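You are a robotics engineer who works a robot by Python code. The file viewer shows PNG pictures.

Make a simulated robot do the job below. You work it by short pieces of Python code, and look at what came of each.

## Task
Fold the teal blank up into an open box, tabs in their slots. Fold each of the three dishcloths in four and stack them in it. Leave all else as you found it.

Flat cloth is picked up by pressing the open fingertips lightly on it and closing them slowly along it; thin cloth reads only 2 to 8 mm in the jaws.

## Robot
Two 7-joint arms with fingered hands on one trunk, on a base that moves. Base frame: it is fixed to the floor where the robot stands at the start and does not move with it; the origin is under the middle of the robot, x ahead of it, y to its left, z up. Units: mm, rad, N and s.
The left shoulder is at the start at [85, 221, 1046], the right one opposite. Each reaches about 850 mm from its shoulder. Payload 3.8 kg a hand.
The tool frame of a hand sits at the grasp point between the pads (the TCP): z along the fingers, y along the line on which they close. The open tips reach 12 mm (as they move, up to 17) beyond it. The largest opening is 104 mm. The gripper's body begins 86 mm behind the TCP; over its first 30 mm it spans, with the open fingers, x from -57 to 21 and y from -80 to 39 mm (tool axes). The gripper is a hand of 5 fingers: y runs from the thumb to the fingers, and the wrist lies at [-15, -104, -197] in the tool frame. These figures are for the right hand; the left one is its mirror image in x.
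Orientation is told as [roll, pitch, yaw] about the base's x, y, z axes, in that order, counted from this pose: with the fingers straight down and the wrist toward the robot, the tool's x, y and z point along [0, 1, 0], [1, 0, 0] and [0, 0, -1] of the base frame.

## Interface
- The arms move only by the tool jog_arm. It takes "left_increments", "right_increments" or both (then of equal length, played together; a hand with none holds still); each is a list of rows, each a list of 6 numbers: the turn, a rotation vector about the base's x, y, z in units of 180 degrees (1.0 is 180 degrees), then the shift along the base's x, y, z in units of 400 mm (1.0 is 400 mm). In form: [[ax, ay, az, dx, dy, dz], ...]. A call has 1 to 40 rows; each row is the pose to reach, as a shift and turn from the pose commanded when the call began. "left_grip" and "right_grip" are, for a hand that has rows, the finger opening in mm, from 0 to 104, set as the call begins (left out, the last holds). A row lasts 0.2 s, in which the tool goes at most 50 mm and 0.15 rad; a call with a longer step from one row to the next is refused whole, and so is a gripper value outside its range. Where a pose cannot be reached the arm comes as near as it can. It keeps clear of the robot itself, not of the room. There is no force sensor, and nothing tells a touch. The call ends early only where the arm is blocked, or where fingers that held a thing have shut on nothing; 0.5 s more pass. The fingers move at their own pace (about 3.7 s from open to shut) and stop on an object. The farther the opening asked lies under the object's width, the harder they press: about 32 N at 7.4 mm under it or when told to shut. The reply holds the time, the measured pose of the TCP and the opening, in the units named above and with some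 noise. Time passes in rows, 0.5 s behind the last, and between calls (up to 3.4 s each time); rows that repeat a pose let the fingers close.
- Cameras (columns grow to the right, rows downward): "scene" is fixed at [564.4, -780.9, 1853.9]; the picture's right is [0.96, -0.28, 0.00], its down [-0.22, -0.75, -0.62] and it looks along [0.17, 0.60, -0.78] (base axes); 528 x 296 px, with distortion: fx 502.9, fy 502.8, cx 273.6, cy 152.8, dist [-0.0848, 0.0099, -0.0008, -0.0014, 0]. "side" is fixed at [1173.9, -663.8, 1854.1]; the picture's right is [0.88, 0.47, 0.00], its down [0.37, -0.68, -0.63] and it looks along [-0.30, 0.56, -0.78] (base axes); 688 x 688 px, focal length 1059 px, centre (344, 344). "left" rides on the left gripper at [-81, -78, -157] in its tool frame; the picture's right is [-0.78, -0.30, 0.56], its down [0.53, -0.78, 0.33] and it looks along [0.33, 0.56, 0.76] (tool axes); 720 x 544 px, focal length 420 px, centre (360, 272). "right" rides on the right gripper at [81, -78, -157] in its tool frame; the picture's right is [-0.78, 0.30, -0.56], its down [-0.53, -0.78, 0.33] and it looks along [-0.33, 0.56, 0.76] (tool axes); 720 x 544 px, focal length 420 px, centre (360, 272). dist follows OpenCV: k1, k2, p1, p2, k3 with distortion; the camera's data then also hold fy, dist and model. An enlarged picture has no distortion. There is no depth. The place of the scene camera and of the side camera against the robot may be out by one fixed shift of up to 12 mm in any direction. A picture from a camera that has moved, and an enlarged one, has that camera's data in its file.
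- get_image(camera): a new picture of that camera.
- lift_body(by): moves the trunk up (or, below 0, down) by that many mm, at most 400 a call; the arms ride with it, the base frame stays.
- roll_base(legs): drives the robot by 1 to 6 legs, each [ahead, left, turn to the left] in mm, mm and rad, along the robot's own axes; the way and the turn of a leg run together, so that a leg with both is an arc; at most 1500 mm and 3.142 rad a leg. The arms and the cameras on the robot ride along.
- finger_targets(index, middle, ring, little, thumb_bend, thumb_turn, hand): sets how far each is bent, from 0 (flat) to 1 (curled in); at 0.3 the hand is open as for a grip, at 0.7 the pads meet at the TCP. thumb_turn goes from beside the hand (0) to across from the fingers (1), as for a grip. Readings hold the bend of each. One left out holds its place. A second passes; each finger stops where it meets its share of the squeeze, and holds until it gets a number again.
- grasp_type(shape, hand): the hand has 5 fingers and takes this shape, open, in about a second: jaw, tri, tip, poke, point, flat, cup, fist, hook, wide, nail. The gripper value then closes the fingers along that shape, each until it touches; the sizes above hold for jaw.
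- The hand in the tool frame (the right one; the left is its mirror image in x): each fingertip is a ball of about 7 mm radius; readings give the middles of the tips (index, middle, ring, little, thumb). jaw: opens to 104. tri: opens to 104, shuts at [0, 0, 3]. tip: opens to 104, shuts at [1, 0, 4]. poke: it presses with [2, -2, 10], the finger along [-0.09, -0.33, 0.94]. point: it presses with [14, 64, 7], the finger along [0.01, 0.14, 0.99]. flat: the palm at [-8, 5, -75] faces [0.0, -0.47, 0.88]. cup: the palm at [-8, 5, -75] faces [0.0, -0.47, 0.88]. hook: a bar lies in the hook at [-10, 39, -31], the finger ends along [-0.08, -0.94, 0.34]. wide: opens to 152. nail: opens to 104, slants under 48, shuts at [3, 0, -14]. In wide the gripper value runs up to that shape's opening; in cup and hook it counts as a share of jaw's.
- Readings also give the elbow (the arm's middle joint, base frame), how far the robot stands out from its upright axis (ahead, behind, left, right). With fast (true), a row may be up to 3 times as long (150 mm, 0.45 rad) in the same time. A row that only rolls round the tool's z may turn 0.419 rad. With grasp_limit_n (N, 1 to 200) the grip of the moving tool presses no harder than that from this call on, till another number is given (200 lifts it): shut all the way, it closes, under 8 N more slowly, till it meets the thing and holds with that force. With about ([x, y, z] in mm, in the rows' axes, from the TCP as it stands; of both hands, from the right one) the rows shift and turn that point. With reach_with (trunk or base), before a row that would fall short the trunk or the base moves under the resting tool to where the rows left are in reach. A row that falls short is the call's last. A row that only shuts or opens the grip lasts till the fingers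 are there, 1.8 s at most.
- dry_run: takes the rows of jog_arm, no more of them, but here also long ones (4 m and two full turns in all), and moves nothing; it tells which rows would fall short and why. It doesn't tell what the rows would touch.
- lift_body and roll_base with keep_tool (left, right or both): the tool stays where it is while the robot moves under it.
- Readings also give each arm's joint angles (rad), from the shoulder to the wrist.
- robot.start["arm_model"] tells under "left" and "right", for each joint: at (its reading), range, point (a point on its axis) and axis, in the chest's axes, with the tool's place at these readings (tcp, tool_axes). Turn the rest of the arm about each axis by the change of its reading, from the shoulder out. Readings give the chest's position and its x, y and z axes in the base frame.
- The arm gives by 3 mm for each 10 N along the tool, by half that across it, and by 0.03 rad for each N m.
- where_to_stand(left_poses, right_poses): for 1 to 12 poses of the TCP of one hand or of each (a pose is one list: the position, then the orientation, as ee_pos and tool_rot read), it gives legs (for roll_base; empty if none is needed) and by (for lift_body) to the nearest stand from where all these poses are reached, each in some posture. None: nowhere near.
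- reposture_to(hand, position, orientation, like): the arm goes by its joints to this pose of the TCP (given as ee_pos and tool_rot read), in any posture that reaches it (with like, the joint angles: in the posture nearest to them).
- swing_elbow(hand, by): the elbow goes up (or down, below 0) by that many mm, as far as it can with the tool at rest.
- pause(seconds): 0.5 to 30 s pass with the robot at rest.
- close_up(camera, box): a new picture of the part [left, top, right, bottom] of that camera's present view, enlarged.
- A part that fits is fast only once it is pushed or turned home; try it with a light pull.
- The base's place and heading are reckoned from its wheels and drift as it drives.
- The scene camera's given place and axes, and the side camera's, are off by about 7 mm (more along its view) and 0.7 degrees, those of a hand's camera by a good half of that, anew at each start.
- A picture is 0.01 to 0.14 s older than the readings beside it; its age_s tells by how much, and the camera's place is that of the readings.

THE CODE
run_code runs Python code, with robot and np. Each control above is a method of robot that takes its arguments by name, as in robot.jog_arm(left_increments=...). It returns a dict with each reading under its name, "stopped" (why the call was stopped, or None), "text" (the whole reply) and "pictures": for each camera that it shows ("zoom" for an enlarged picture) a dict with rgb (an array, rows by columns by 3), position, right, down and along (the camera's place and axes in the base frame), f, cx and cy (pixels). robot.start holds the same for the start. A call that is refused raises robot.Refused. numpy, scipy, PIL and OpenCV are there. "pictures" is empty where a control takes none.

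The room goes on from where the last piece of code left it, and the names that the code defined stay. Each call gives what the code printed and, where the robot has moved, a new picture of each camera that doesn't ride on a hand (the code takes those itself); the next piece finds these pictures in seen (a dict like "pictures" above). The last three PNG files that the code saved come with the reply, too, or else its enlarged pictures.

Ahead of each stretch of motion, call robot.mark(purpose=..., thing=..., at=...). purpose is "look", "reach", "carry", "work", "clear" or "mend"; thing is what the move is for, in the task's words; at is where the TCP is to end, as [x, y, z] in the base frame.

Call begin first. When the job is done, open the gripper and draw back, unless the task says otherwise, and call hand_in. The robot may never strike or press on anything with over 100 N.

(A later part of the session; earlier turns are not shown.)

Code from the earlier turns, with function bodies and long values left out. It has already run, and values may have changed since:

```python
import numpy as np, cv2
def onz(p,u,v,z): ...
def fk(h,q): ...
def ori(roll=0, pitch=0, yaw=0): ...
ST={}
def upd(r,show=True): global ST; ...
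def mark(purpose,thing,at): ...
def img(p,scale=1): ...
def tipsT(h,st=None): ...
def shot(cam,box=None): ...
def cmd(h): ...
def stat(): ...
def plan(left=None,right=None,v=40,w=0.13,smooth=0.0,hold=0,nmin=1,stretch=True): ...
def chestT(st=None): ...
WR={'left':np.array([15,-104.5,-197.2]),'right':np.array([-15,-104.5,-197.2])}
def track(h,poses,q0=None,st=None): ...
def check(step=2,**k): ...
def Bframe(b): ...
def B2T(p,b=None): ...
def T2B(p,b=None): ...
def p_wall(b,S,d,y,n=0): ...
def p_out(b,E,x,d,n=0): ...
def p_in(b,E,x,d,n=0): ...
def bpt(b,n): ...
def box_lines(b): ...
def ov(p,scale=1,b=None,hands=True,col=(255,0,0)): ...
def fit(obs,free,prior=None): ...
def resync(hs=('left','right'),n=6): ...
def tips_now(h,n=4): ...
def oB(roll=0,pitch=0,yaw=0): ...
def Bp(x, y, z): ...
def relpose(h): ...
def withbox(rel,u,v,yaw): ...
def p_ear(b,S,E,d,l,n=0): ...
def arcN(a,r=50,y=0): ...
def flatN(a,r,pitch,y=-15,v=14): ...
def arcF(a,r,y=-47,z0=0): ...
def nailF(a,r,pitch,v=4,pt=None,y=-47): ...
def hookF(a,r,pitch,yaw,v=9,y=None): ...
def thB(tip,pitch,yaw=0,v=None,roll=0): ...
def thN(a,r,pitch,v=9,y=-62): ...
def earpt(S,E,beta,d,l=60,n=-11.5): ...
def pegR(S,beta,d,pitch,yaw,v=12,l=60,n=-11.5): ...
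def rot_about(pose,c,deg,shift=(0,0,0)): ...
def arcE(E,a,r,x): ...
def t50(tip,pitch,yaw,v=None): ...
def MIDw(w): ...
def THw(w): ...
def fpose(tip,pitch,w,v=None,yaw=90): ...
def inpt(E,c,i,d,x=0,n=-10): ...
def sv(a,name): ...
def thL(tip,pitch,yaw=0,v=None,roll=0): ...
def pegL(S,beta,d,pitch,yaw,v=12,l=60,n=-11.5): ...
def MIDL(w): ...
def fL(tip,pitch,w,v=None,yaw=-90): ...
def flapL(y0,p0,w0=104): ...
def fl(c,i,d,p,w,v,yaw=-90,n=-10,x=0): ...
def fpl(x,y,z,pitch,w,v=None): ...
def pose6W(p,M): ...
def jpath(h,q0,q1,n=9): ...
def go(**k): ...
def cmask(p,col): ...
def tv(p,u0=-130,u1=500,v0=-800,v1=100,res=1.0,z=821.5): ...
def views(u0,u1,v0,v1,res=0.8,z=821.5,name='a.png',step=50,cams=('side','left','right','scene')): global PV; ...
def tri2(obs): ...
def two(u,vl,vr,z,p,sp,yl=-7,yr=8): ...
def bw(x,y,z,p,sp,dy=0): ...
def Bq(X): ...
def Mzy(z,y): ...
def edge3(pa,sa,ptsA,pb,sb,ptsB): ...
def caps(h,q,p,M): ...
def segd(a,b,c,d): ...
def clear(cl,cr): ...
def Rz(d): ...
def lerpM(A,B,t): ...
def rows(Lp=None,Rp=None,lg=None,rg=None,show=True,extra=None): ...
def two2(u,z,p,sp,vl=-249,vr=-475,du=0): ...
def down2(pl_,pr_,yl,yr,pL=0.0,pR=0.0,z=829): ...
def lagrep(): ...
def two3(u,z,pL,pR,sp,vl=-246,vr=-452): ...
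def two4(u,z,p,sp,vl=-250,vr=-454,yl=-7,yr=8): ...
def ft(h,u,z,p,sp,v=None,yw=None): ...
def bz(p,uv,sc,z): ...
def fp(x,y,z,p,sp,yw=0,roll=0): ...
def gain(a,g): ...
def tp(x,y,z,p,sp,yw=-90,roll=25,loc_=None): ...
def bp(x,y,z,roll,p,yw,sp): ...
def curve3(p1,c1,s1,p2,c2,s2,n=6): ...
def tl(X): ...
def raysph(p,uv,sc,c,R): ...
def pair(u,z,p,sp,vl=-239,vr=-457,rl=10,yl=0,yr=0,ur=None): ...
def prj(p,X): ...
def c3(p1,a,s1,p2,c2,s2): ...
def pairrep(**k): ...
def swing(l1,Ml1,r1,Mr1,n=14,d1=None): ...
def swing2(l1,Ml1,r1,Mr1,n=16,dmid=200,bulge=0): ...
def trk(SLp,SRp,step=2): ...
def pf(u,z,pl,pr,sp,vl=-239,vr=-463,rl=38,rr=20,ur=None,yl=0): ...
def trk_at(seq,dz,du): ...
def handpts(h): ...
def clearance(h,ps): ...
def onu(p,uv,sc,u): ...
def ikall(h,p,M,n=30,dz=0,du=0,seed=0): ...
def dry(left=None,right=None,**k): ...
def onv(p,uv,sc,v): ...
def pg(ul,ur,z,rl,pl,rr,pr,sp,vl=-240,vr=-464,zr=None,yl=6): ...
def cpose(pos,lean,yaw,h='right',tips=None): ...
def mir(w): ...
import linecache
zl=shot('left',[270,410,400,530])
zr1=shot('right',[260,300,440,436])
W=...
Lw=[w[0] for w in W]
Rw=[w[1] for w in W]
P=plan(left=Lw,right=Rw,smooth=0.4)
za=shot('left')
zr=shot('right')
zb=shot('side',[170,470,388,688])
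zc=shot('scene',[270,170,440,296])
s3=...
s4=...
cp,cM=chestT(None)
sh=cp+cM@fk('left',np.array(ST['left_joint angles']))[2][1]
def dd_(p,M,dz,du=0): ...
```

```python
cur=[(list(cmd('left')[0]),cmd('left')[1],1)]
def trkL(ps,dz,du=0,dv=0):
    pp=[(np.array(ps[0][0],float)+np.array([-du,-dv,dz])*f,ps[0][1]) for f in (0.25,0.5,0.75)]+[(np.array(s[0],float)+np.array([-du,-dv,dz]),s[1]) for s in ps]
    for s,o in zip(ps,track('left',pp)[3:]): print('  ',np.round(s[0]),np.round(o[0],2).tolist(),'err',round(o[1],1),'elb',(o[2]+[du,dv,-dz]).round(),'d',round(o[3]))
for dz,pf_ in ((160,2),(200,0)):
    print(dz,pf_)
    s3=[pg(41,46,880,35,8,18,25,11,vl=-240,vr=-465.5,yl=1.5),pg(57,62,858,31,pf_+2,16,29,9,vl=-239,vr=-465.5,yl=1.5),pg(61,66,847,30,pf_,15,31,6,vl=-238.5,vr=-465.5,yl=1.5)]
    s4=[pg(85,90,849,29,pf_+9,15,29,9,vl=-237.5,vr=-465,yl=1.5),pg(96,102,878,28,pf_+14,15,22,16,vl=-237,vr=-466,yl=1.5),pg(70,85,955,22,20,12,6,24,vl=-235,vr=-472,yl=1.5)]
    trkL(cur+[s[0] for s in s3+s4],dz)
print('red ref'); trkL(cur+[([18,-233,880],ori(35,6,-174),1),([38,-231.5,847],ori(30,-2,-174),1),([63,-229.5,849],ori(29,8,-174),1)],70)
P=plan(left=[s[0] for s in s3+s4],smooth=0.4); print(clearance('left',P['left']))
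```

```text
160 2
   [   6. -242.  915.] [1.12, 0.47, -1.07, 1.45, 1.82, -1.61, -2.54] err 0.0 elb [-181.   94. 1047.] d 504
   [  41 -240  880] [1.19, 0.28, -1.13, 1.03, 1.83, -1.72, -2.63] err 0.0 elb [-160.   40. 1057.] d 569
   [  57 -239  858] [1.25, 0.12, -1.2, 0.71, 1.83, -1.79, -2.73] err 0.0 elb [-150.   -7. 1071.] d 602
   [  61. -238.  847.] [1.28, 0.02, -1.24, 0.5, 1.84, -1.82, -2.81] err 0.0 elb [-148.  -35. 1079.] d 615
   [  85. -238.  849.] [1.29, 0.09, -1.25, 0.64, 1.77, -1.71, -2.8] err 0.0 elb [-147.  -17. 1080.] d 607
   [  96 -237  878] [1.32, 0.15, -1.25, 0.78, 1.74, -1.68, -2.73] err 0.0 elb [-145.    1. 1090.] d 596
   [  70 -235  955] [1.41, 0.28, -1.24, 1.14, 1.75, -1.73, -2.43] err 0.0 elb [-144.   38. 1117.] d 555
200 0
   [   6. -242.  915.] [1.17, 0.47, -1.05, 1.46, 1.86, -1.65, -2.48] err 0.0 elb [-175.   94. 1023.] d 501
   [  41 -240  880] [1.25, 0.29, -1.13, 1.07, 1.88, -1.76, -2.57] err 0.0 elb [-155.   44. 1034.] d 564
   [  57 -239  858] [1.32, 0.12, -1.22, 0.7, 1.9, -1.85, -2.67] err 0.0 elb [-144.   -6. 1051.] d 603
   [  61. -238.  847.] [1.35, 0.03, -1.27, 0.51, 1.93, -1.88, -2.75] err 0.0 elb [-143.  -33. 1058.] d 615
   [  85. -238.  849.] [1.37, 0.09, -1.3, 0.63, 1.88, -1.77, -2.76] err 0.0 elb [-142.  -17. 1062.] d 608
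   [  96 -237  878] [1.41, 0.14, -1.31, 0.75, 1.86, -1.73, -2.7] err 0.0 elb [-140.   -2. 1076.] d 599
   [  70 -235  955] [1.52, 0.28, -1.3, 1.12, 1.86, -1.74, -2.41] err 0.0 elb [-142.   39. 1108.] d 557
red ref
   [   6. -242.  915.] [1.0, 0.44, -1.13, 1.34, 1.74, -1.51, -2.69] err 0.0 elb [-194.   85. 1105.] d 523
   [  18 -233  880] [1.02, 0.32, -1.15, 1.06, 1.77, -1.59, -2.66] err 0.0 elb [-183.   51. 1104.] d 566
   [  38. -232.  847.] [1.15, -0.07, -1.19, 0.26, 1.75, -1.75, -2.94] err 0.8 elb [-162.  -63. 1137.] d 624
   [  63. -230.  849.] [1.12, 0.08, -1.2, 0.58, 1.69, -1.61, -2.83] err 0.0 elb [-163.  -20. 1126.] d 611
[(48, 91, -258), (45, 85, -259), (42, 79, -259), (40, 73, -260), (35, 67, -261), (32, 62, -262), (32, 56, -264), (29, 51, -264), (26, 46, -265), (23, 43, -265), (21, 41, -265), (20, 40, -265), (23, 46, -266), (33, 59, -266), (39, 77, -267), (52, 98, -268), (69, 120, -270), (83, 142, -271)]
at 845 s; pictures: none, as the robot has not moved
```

```python
r=robot.lift_body(by=-160,keep_tool='both'); upd(r,True); print(r.get('stopped'))
pf_=2
s3=[pg(41,45,880,35,8,18,25,11,vl=-240,vr=-465.5,yl=1.5),pg(57,61,858,31,pf_+2,16,29,9,vl=-239,vr=-465.5,yl=1.5),pg(62,66,847,30,pf_,15,31,6,vl=-238.5,vr=-465.5,yl=1.5)]
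s4=[pg(85,90,849,29,pf_+9,15,29,9,vl=-237.5,vr=-465,yl=1.5),pg(96,102,878,28,pf_+14,15,22,16,vl=-237,vr=-466,yl=1.5),pg(70,85,955,22,20,12,6,24,vl=-235,vr=-472,yl=1.5)]
print(dry(left=[s[0] for s in s3+s4],right=[s[1] for s in s3+s4],smooth=0.4)[:2])
print(np.round(ST['right_fingertips'],1)[[0,4]],np.round(ST['left_fingertips'],1)[[0,4]])
za=shot('left'); zr=shot('right'); zb=shot('side',[170,470,388,688])
sv(gain(np.hstack([img(za,1.2),img(zr,1.2)]),1),'a.png'); sv(gain(img(zb),1),'b.png')
```

```text
left T [   6.5 -242.4  916.4] [  39.9   16.2 -178.6] lag [ 0.5 -0.4  1.4] [ 0.1 -0.2 -0.1] w 0.0 tip [0.65, 1.0, 1.0, 1.0, 0.7, 1.0] q [1.19, 0.53, -1.04, 1.64, 1.82, -1.58, -2.43] elb [-156.  106. 1031.]
right T [  12.1 -466.3  916.9] [19.9 17.7  1.7] lag [ 1.1 -0.8  1.9] [-0.1 -0.3  0.2] w 0.0 tip [0.68, 1.0, 1.0, 1.0, 0.7, 1.0] q [0.52, 0.94, -0.22, 2.05, 1.17, -1.56, 0.72] elb [-294. -695.  995.]
t 847.3 base T [-438.6 -242. ] 0.4 chest [-428.4 -243.8 1154.6] bow 8.0 [-227.0, 229.0]
None
(18, 'every row is in reach')
[[ 2.   4.8  4.4]
 [ 0.5 -8.7  3.8]] [[-0.9  8.4  4.9]
 [ 1.2 -3.7  3.5]]
at 847 s; pictures: scene, side, a.png, b.png
```

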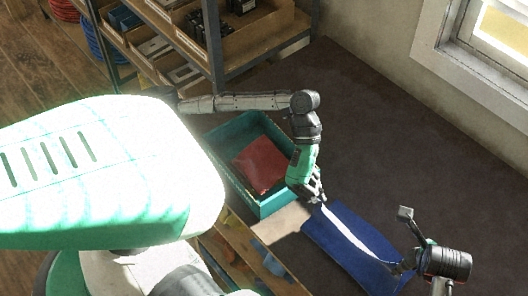

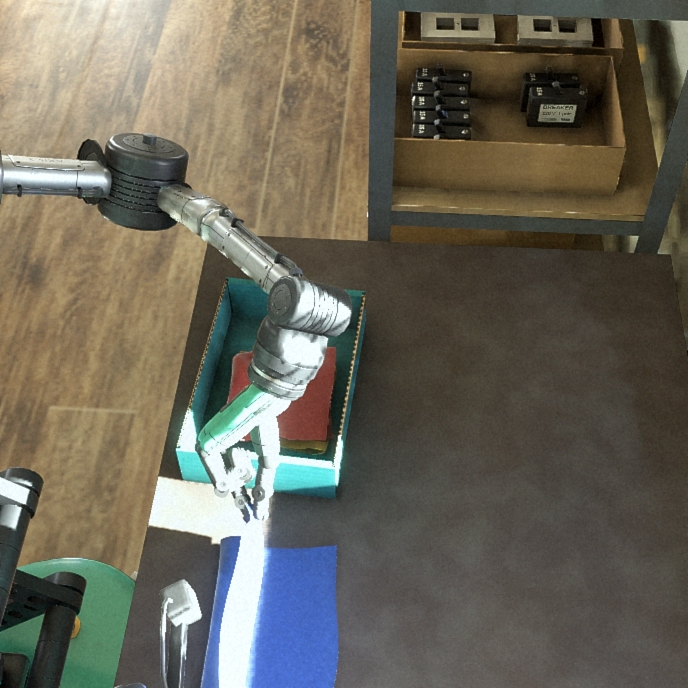

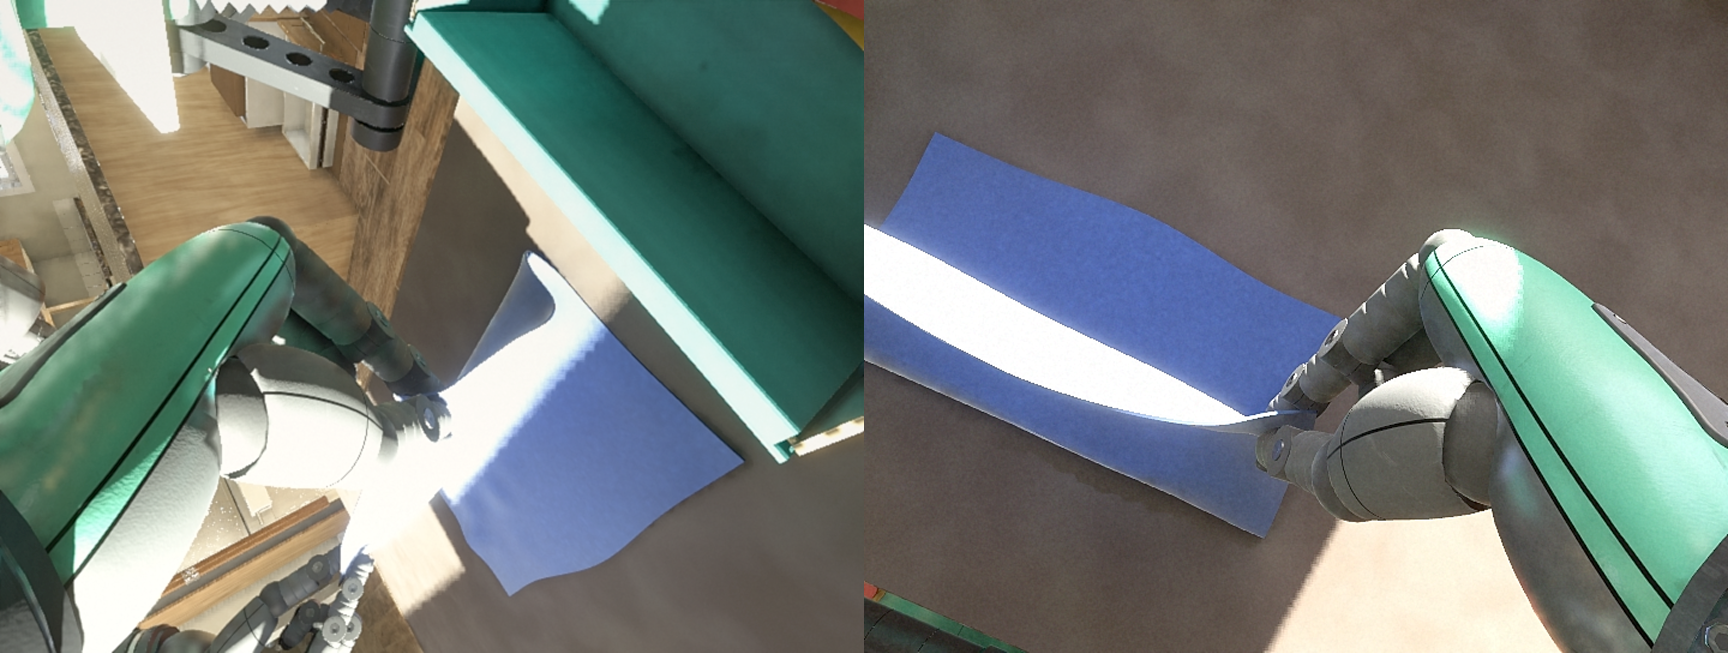

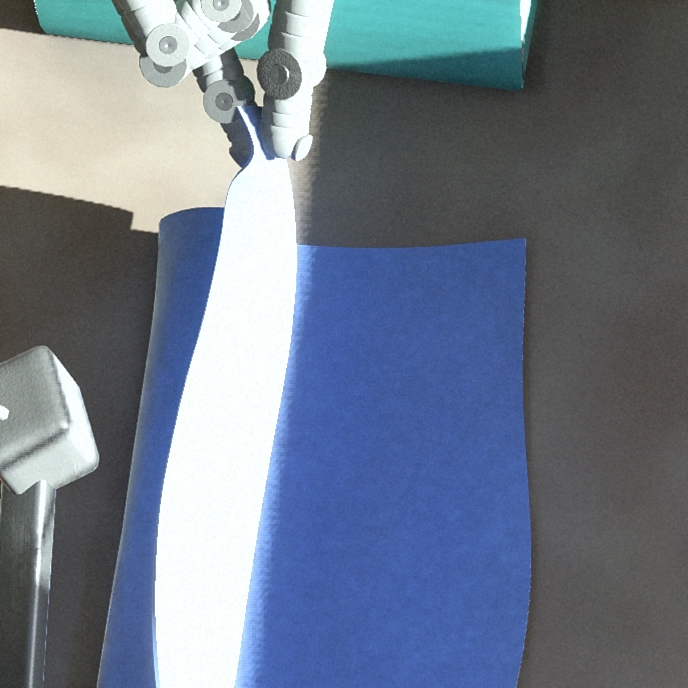

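```python
pf_=-2
s3=[pg(41,45,880,35,6,18,25,11,vl=-240,vr=-465.5,yl=1.5),pg(57,61,858,31,0,16,29,9,vl=-239,vr=-465.5,yl=1.5),pg(61,65,847,30,pf_,15,31,6,vl=-238.5,vr=-465.5,yl=1.5)]
L_=[s[0] for s in s3]; R_=[s[1] for s in s3]
t=dry(left=L_,right=R_,smooth=0.4); print(t[:2])
if 'every' in t[1]:
    go(left=L_,right=R_,smooth=0.4)
    za=shot('left'); zr=shot('right'); zb=shot('side',[170,470,388,688]); zc=shot('scene',[270,170,440,296])
    sv(gain(np.hstack([img(za,1.2),img(zr,1.2)]),1),'a.png'); sv(gain(img(zb),1),'b.png'); sv(gain(img(zc,2),1.0),'c.png')
```

```text
(10, 'every row is in reach')
left T [  61.3 -238.6  847. ] [  29.8   -2.  -178.6] lag [ 0.3 -0.1  0. ] [ 0.2  0.  -0.1] w 0.0 tip [0.65, 1.0, 1.0, 1.0, 0.7, 1.0] q [1.31, 0.16, -1.15, 0.82, 1.83, -1.84, -2.6] elb [-118.   -1. 1046.]
right T [  65.9 -465.7  848.4] [14.8 31.   1.2] lag [ 0.9 -0.2  1.4] [-0.2 -0.  -0.2] w 0.0 tip [0.68, 1.0, 1.0, 1.0, 0.7, 1.0] q [0.81, 0.71, -0.51, 1.57, 1.05, -1.68, 0.56] elb [-222. -642.  986.]
t 849.8 base T [-438.6 -242. ] 0.4 chest [-429.  -243.9 1155.1] bow 7.9 [-227.0, 229.0]
at 850 s; pictures: scene, side, a.png, b.png, c.png
```

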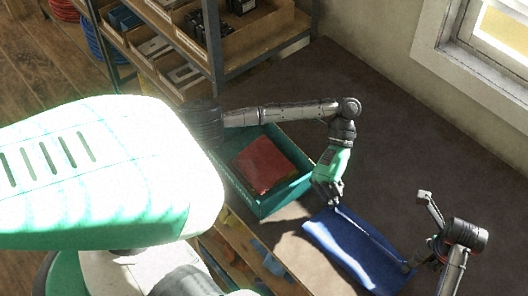

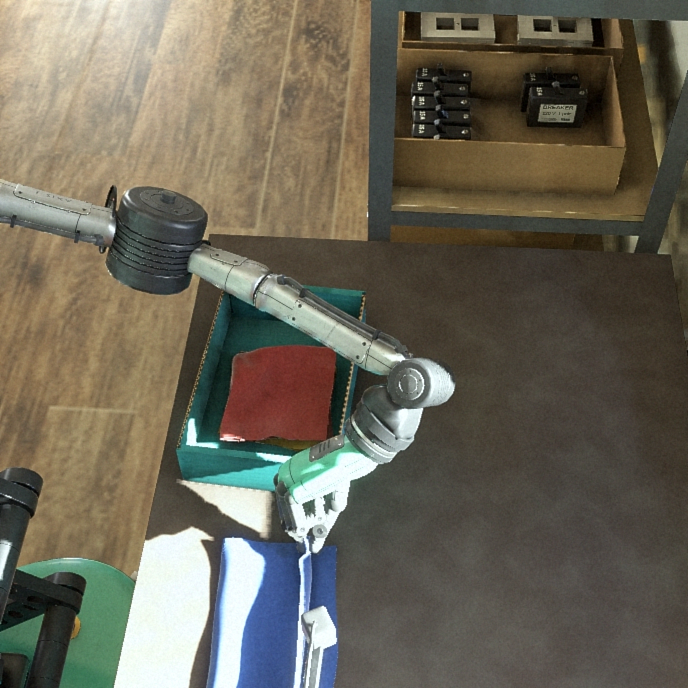

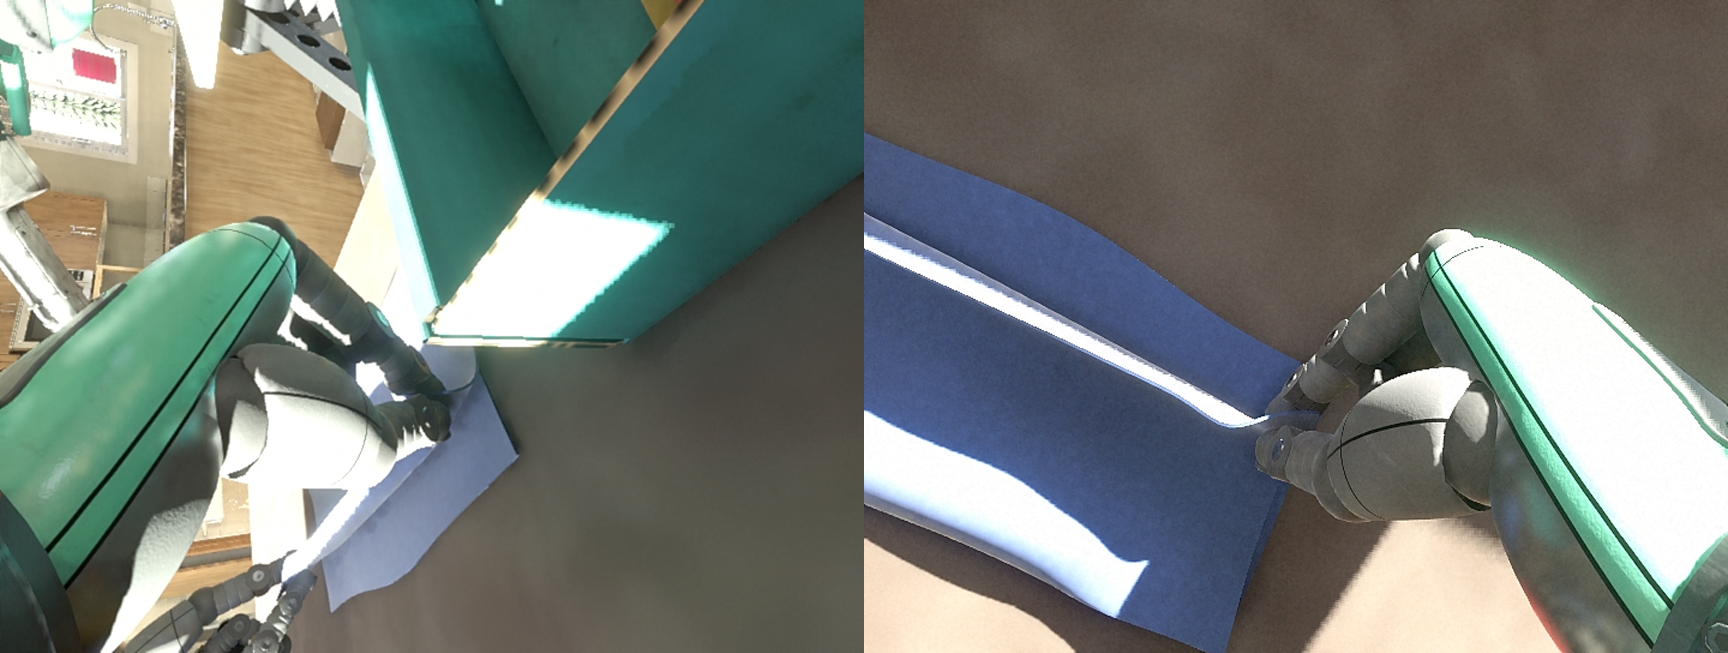

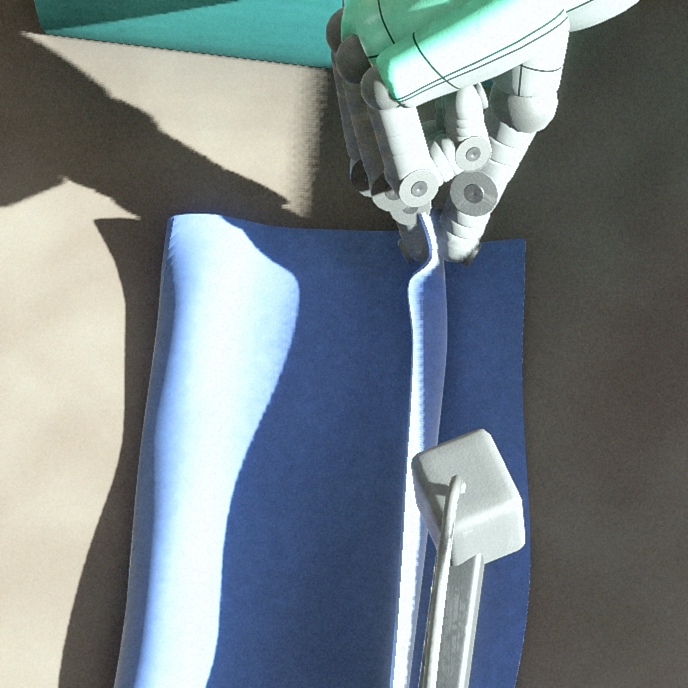

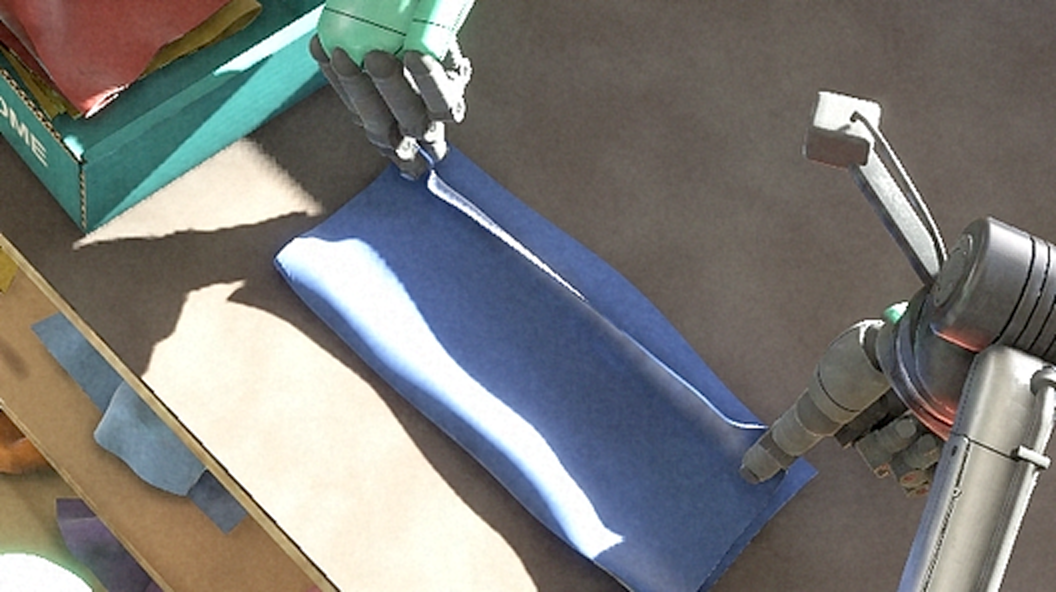

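```python
mark('clear','blue dishcloth',[85,-470,950])
s4=[pg(63,67,847,30,-1,15,30,0.7,vl=-238.5,vr=-465.5,yl=1.5),pg(86,89,849,29,8,15,29,9,vl=-237,vr=-465,yl=1.5),pg(97,101,878,28,14,15,22,16,vl=-237,vr=-466,yl=1.5),pg(75,95,955,22,20,12,6,24,vl=-235,vr=-478,yl=1.5)]
L_=[s[0] for s in s4]; R_=[s[1] for s in s4]
P=plan(left=L_,right=R_,smooth=0.4); print(clearance('left',P['left'])); t=dry(left=L_,right=R_,smooth=0.4); print(t[:2])
if 'every' in t[1]:
    try: go(left=L_,right=R_,smooth=0.4,lg=20,rg=20)
    except Exception as e: print(e)
    za=shot('left'); zr=shot('right'); zb=shot('side',[170,470,388,688]); zc=shot('scene',[270,170,440,296])
    sv(gain(np.hstack([img(za,1.2),img(zr,1.2)]),1),'a.png'); sv(gain(img(zb),1),'b.png'); sv(gain(img(zc,2),1.0),'c.png')
```

```text
[(25, 42, -265), (24, 42, -265), (24, 42, -265), (22, 42, -265), (20, 41, -265), (23, 46, -265), (33, 59, -266), (38, 76, -267), (51, 98, -268), (69, 120, -270), (82, 142, -271)]
(11, 'every row is in reach')
left T [  74.7 -235.5  955.5] [  22.    19.9 -178.4] lag [-0.3 -0.5  0.5] [-0.   0.1  0.1] w 22.8 tip [0.62, 0.93, 0.95, 0.96, 0.62, 1.0] q [1.46, 0.33, -1.14, 1.33, 1.7, -1.76, -2.3] elb [-113.   49. 1091.]
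right T [  95.  -478.2  956.4] [11.8  5.8  1.7] lag [ 0.  -0.2  1.4] [-0.2 -0.2  0.2] w 21.5 tip [0.62, 0.93, 0.95, 0.96, 0.62, 1.0] q [0.79, 0.84, -0.36, 1.88, 0.97, -1.53, 0.58] elb [-242. -674. 1006.]
t 852.5 base T [-438.7 -242.1] 0.4 chest [-429.4 -244.  1155.2] bow 7.9 [-227.0, 229.0]
at 853 s; pictures: scene, side, a.png, b.png, c.png
```

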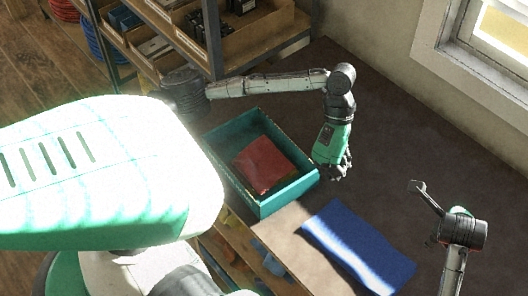

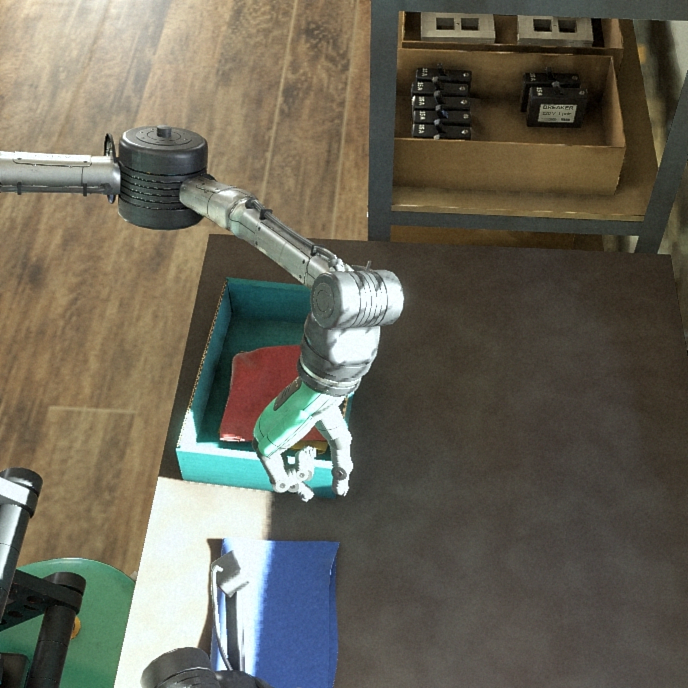

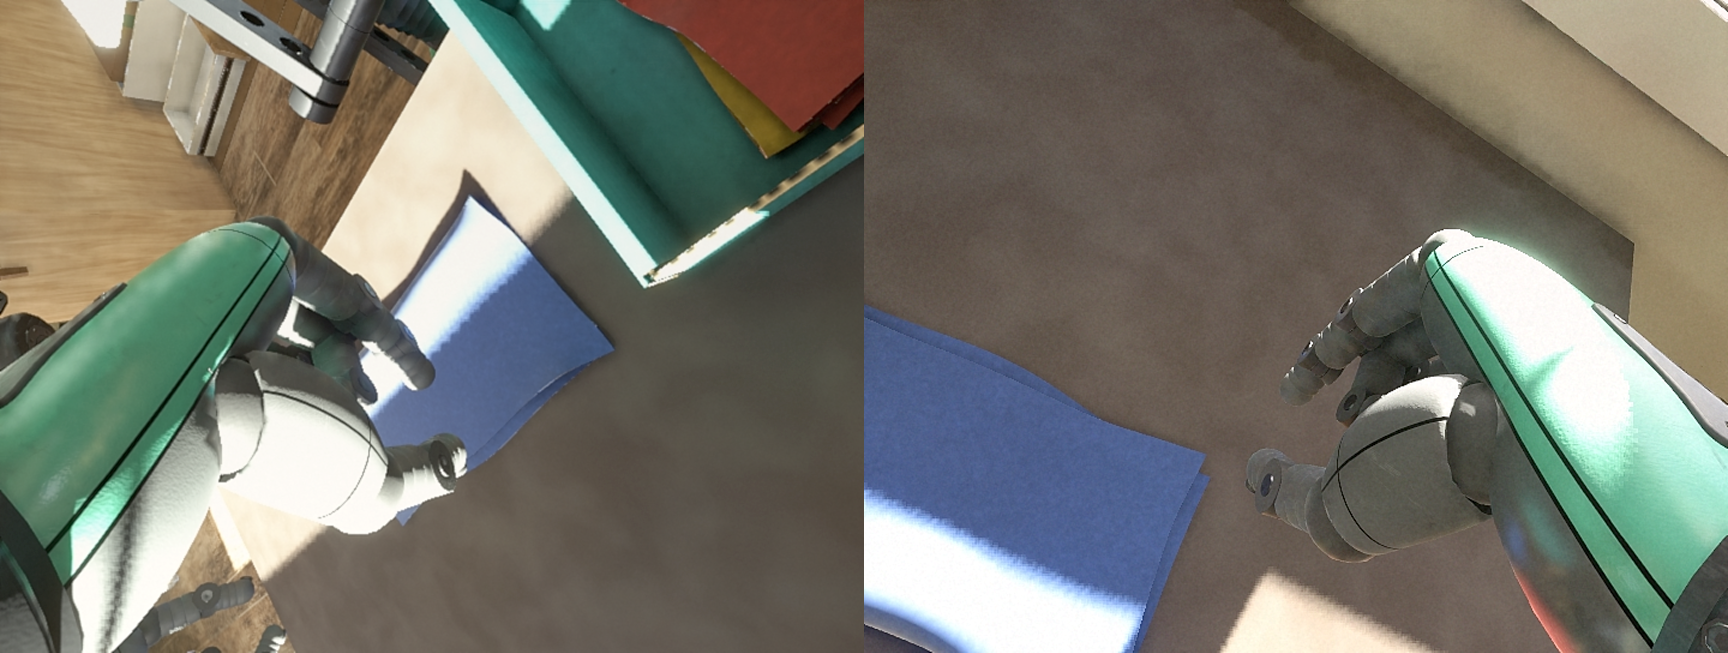

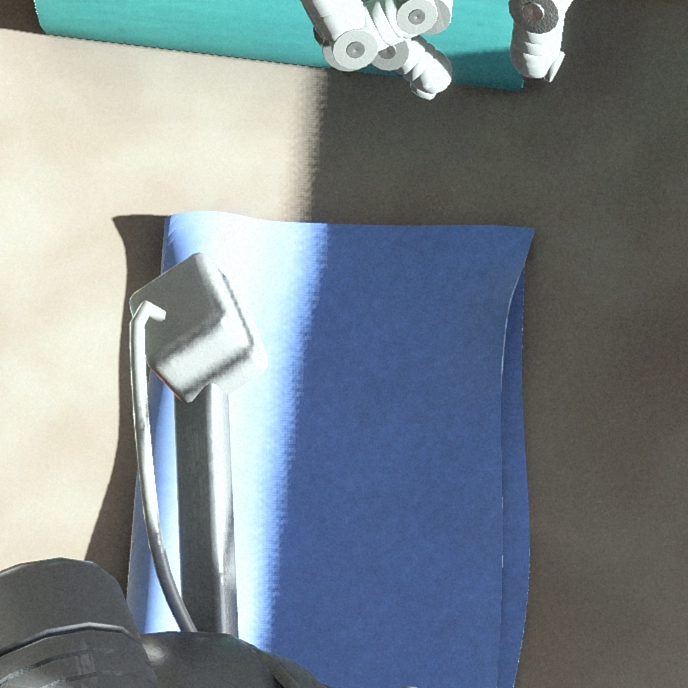

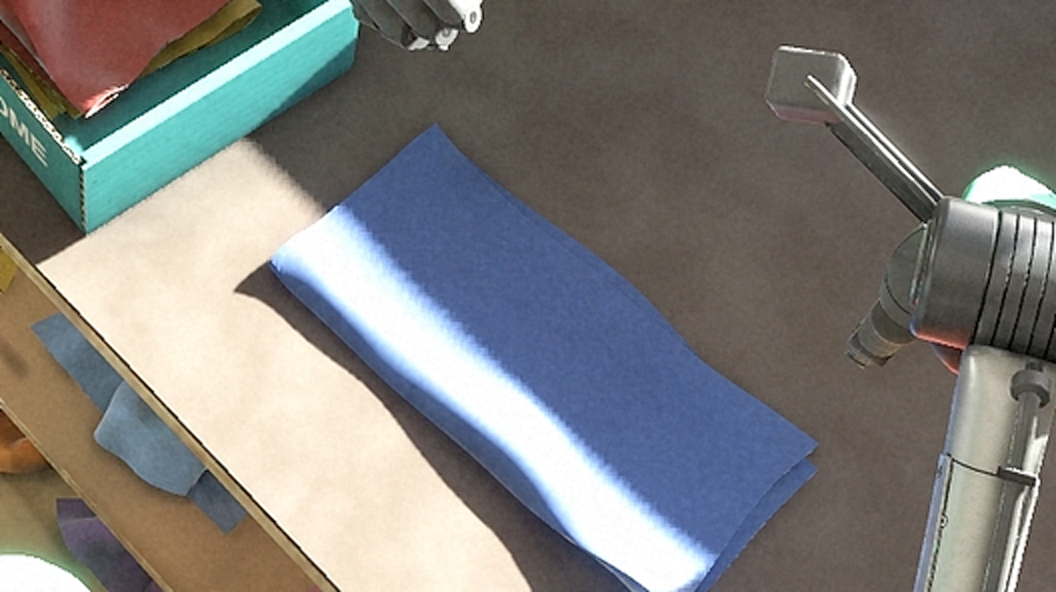

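```python
views(-100,160,-520,-180,res=0.55,z=823)
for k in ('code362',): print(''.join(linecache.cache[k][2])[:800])
print('TL',onz(zb,535,228,824).round(1),onz(zc,435/2,123/2,824).round(1),onz(za,615/1.2,349/1.2,824).round(1))
print('TR top',onz(zc,818/2,444/2,824).round(1),onz(zr,(1204-864)/1.2,454/1.2,824).round(1))
print('TR low',onz(zc,817/2,469/2,821.5).round(1),onz(zr,(1209-864)/1.2,478/1.2,821.5).round(1))
print('NL',tri2([(zb,(168,215),1),(zc,(272,260),2),(za,(469,197),1.2)]))
```

```text
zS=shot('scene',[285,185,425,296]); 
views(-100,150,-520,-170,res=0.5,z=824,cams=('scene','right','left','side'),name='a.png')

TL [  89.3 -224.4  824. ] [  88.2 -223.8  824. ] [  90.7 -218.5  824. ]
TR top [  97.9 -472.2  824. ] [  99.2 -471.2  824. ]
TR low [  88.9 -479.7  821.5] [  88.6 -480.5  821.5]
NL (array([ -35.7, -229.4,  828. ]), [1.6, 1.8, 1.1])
at 853 s; pictures: a.png
```

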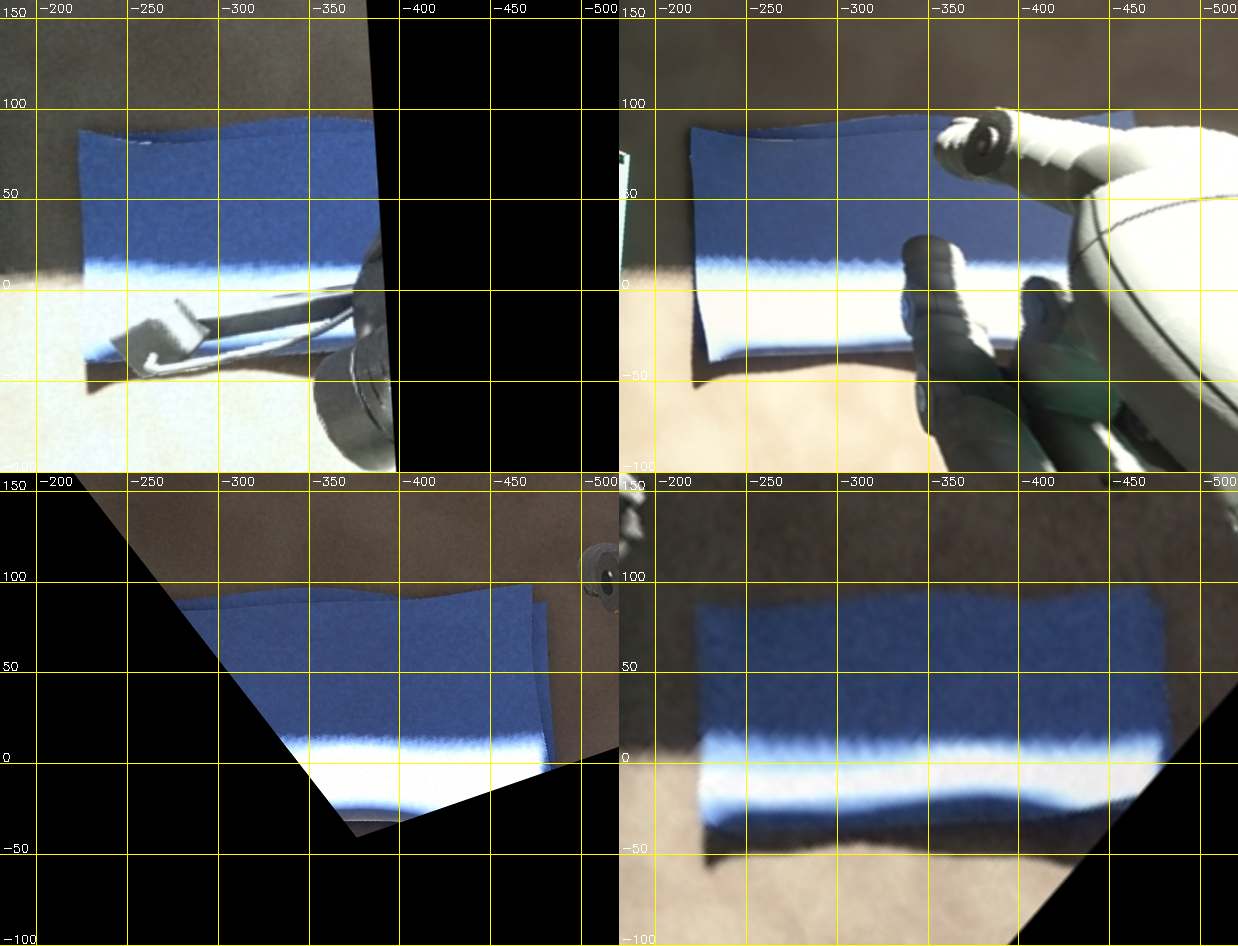

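```python
C2=np.array([29.3,-353.3]); M2=ori(0,1,-88)
LP=[([52,-280,950],ori(10,12,-135),16),([C2[0],C2[1]+8,885],M2,18),([C2[0],C2[1],852],M2,16)]
RP=[([150,-570,975],ori(0,-5,-45),14)]
rest=[([C2[0],C2[1],829],M2,30),([C2[0],C2[1],920],M2,45),([26,-342,985],ori(0,0,-89),45),([12,-287,1025],ori(0,-3,-92),45),bw(0,-190,1028,-6,45),bw(0,-172,998,-10,45),bw(0,-125,988,-15,45),bw(0,-75,961,-18,45),bw(1,-35,927,-20,45),bw(2,0,900,-22,45),bw(2,26,883,-22,45),bw(2,47,920,-8,45),bw(-10,30,990,-4,45)]
check(step=2,left=LP+rest,smooth=0.5); print(dry(left=LP+rest,smooth=0.5)[:2])
check(step=4,left=LP,right=RP,smooth=0.5); t=dry(left=LP,right=RP,smooth=0.5); print(t[:2])
P=plan(left=LP,right=RP,smooth=0.5); print(pairrep(P['left'],P['right']) if False else '')
```

```text
left
  0 [  72. -242.  954.] [1.46, 0.33, -1.16, 1.33, 1.71, -1.73, -2.17] err 0.0 elb [-116.   53. 1092.] d 525
  2 [  65. -255.  953.] [1.46, 0.3, -1.16, 1.35, 1.7, -1.67, -1.89] err 0.0 elb [-114.   47. 1091.] d 522
  4 [  58. -268.  951.] [1.46, 0.28, -1.17, 1.36, 1.68, -1.62, -1.61] err 0.0 elb [-113.   40. 1090.] d 520
  6 [  51. -283.  947.] [1.45, 0.26, -1.18, 1.37, 1.65, -1.56, -1.33] err 0.0 elb [-112.   33. 1088.] d 519
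  8 [  45. -302.  929.] [1.4, 0.26, -1.19, 1.4, 1.61, -1.44, -1.09] err 0.0 elb [-116.   34. 1073.] d 513
  10 [  38. -320.  910.] [1.35, 0.26, -1.2, 1.44, 1.54, -1.32, -0.83] err 0.0 elb [-121.   35. 1058.] d 506
  12 [  31. -339.  891.] [1.3, 0.27, -1.22, 1.48, 1.44, -1.21, -0.55] err 0.0 elb [-126.   36. 1044.] d 498
  14 [  29. -350.  864.] [1.25, 0.25, -1.25, 1.47, 1.38, -1.14, -0.48] err 0.0 elb [-130.   31. 1031.] d 501
  16 [  29. -353.  847.] [1.23, 0.24, -1.26, 1.44, 1.37, -1.11, -0.49] err 0.0 elb [-133.   27. 1025.] d 506
  18 [  29. -351.  934.] [1.35, 0.25, -1.18, 1.51, 1.44, -1.24, -0.41] err 0.0 elb [-119.   30. 1060.] d 493
  20 [  19. -314. 1005.] [1.41, 0.35, -1.07, 1.62, 1.57, -1.35, -0.42] err 0.0 elb [-120.   61. 1081.] d 472
  22 [  -4. -237. 1026.] [1.33, 0.59, -0.94, 1.81, 1.72, -1.39, -0.52] err 0.0 elb [-152.  129. 1072.] d 430
  24 [  -5. -167.  989.] [1.09, 0.83, -0.8, 1.88, 1.88, -1.3, -0.79] err 0.0 elb [-211.  187. 1044.] d 415
  26 [  1. -92. 947.] [0.89, 0.99, -0.7, 1.8, 2.05, -1.31, -1.09] err 0.0 elb [-260.  219. 1038.] d 434
  28 [  7. -23. 893.] [0.75, 1.05, -0.65, 1.61, 2.16, -1.37, -1.39] err 0.0 elb [-285.  229. 1033.] d 472
  30 [  9.   9. 914.] [0.87, 1.1, -0.67, 1.66, 2.03, -1.45, -1.27] err 0.0 elb [-281.  237. 1055.] d 462
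  32 [ -3.  -3. 990.] [1.04, 1.11, -0.66, 1.79, 1.98, -1.56, -1.03] err 0.0 elb [-268.  238. 1077.] d 435
(33, 'every row is in reach')
left
  0 [  72. -242.  954.] [1.46, 0.33, -1.16, 1.33, 1.71, -1.73, -2.17] err 0.0 elb [-116.   53. 1092.] d 525
  4 [  58. -268.  951.] [1.46, 0.28, -1.17, 1.36, 1.68, -1.62, -1.61] err 0.0 elb [-113.   40. 1090.] d 520
  8 [  45. -301.  930.] [1.4, 0.26, -1.19, 1.4, 1.61, -1.45, -1.1] err 0.0 elb [-116.   34. 1074.] d 514
  12 [  32. -338.  892.] [1.3, 0.27, -1.22, 1.48, 1.45, -1.22, -0.57] err 0.0 elb [-126.   36. 1045.] d 499
  15 [  29. -353.  852.] [1.24, 0.24, -1.26, 1.45, 1.37, -1.12, -0.49] err 0.0 elb [-132.   28. 1027.] d 505
right
  0 [  98. -484.  956.] [0.78, 0.85, -0.37, 1.9, 0.94, -1.54, 0.63] err 0.0 elb [-247. -670. 1006.] d 410
  4 [ 112. -507.  961.] [0.82, 0.85, -0.41, 1.9, 0.78, -1.6, 0.79] err 0.0 elb [-241. -669. 1010.] d 410
  8 [ 126. -530.  966.] [0.88, 0.83, -0.46, 1.87, 0.62, -1.67, 0.93] err 0.0 elb [-230. -663. 1014.] d 417
  12 [ 140. -553.  971.] [0.95, 0.8, -0.55, 1.81, 0.48, -1.75, 1.06] err 0.0 elb [-216. -657. 1022.] d 431
  15 [ 150. -570.  975.] [1.04, 0.8, -0.65, 1.74, 0.4, -1.8, 1.17] err 0.0 elb [-205. -653. 1034.] d 446
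(16, 'every row is in reach')

at 853 s; pictures: scene, side
```

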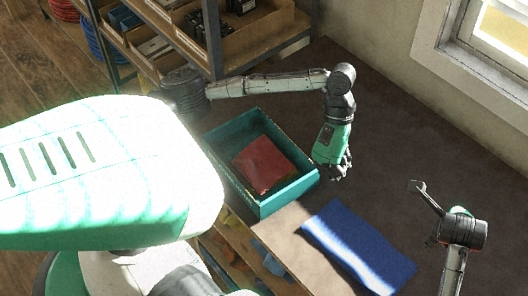

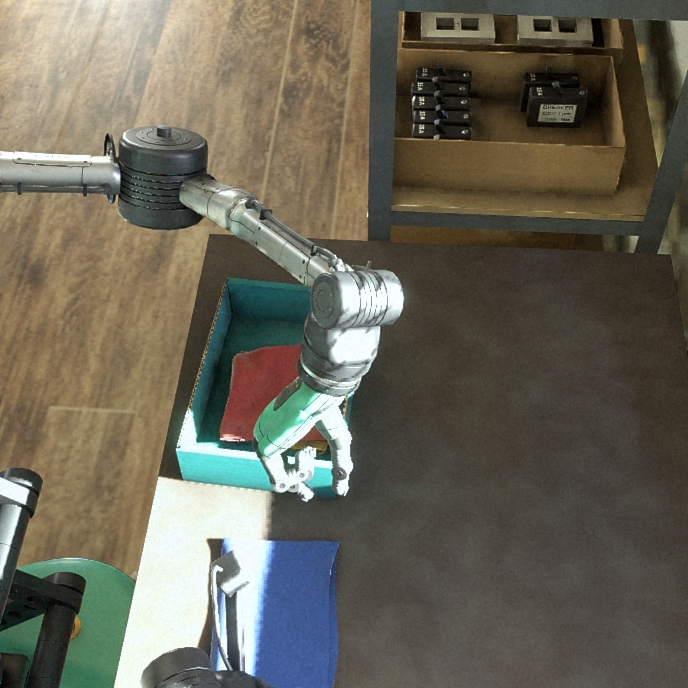

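```python
mark('reach','blue dishcloth middle',[C2[0],C2[1],829])
go(left=LP,right=RP,smooth=0.5,lg=58)
lagrep(); print(tipsT('left')[[0,4]].round(1))
za=shot('left'); zb=shot('side',[170,470,388,688]); zc=shot('scene',[270,170,440,296])
sv(gain(img(za,1.3),1),'a.png'); sv(gain(img(zc,2),1.0),'c.png')
```

```text
left T [  29.  -353.6  852.3] [  0.    1.1 -87.8] lag [-0.3 -0.3  0.3] [0.1 0.  0.2] w 56.5 tip [0.48, 0.93, 0.95, 0.96, 0.48, 1.0] q [1.25, 0.24, -1.27, 1.45, 1.37, -1.11, -0.47] elb [-127.   21. 1029.]
right T [ 150.6 -569.7  975.8] [  0.2  -4.9 -45. ] lag [0.6 0.3 0.8] [ 0.2 -0.1  0. ] w 21.5 tip [0.62, 0.93, 0.95, 0.96, 0.62, 1.0] q [1.01, 0.74, -0.57, 1.72, 0.35, -1.82, 1.11] elb [-197. -649. 1023.]
t 856.4 base T [-438.6 -242. ] 0.4 chest [-429.1 -244.  1154.7] bow 7.9 [-227.0, 229.0]
left lag z 0.3 tool rot [ 0.1 -0.  -0.2] tips z [847.6 900.  850.2]
right lag z 0.8 tool rot [0.1 0.2 0. ] tips z [ 973.7 1023.4  971.1]
[[  29.1 -388.3  847.6]
 [  27.3 -315.6  850.2]]
at 856 s; pictures: scene, side, a.png, c.png
```

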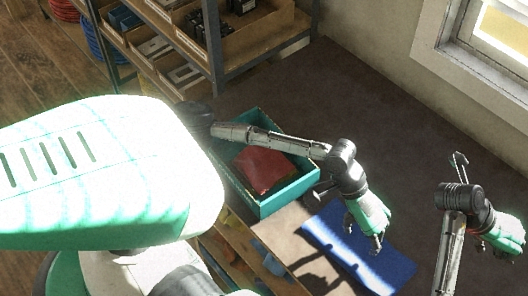

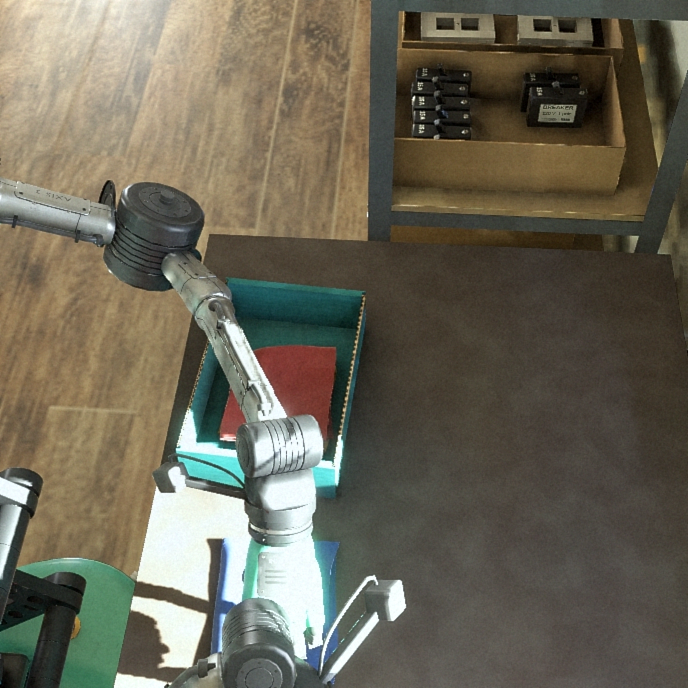

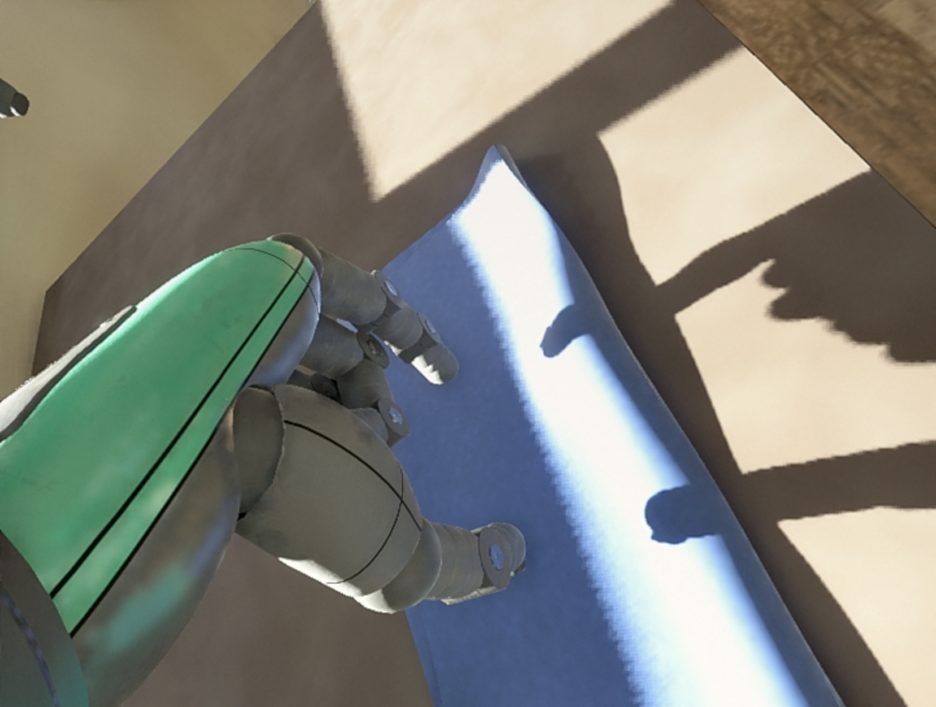

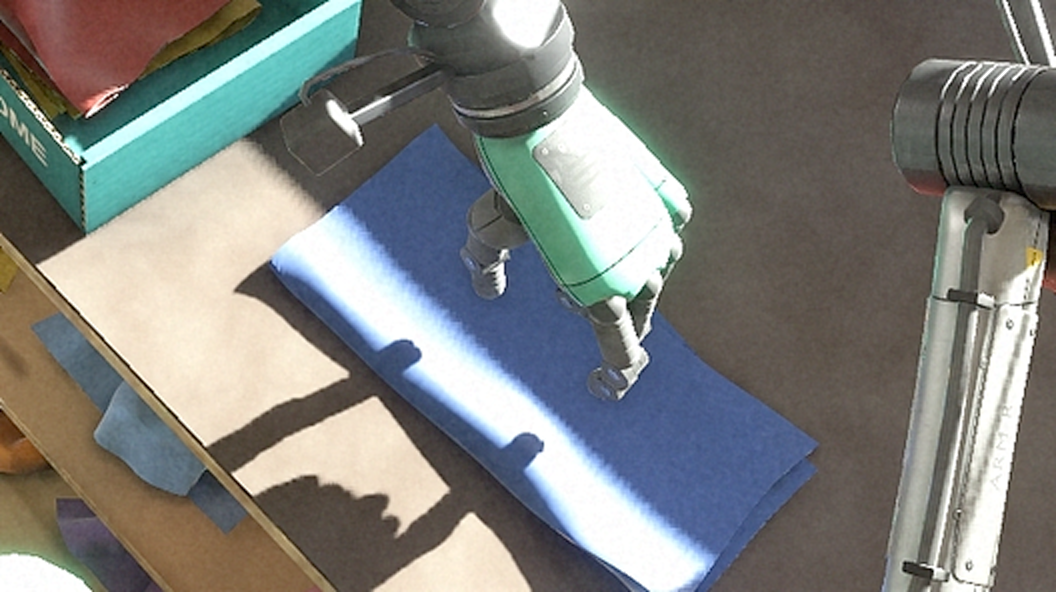

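```python
go(left=[([29.8,-353.6,836],M2,10),([29.8,-353.6,828.5],M2,5)])
lagrep(); print(tipsT('left')[[0,4]].round(1))
```

```text
left T [  29.9 -354.8  832.5] [  0.1   0.7 -87.8] lag [ 0.1 -1.2  4. ] [-0.3 -0.1  0.2] w 56.8 tip [0.48, 0.93, 0.95, 0.96, 0.48, 1.0] q [1.22, 0.23, -1.28, 1.42, 1.36, -1.08, -0.5] elb [-132.   19. 1019.]
right T [ 150.2 -569.4  976. ] [  0.2  -4.9 -44.9] lag [0.2 0.6 1. ] [ 0.3 -0.1  0.1] w 21.5 tip [0.62, 0.93, 0.95, 0.96, 0.62, 1.0] q [1.01, 0.74, -0.57, 1.72, 0.35, -1.82, 1.11] elb [-197. -649. 1023.]
t 857.6 base T [-438.6 -242. ] 0.4 chest [-429.7 -243.9 1154.8] bow 7.9 [-227.0, 229.0]
left lag z 4.0 tool rot [-0.3  0.1 -0.2] tips z [828.1 880.1 830.2]
right lag z 1.0 tool rot [ 0.1  0.2 -0.1] tips z [ 973.9 1023.6  971.3]
[[  30.8 -388.7  828.1]
 [  28.2 -316.8  830.2]]
at 858 s; pictures: scene, side
```

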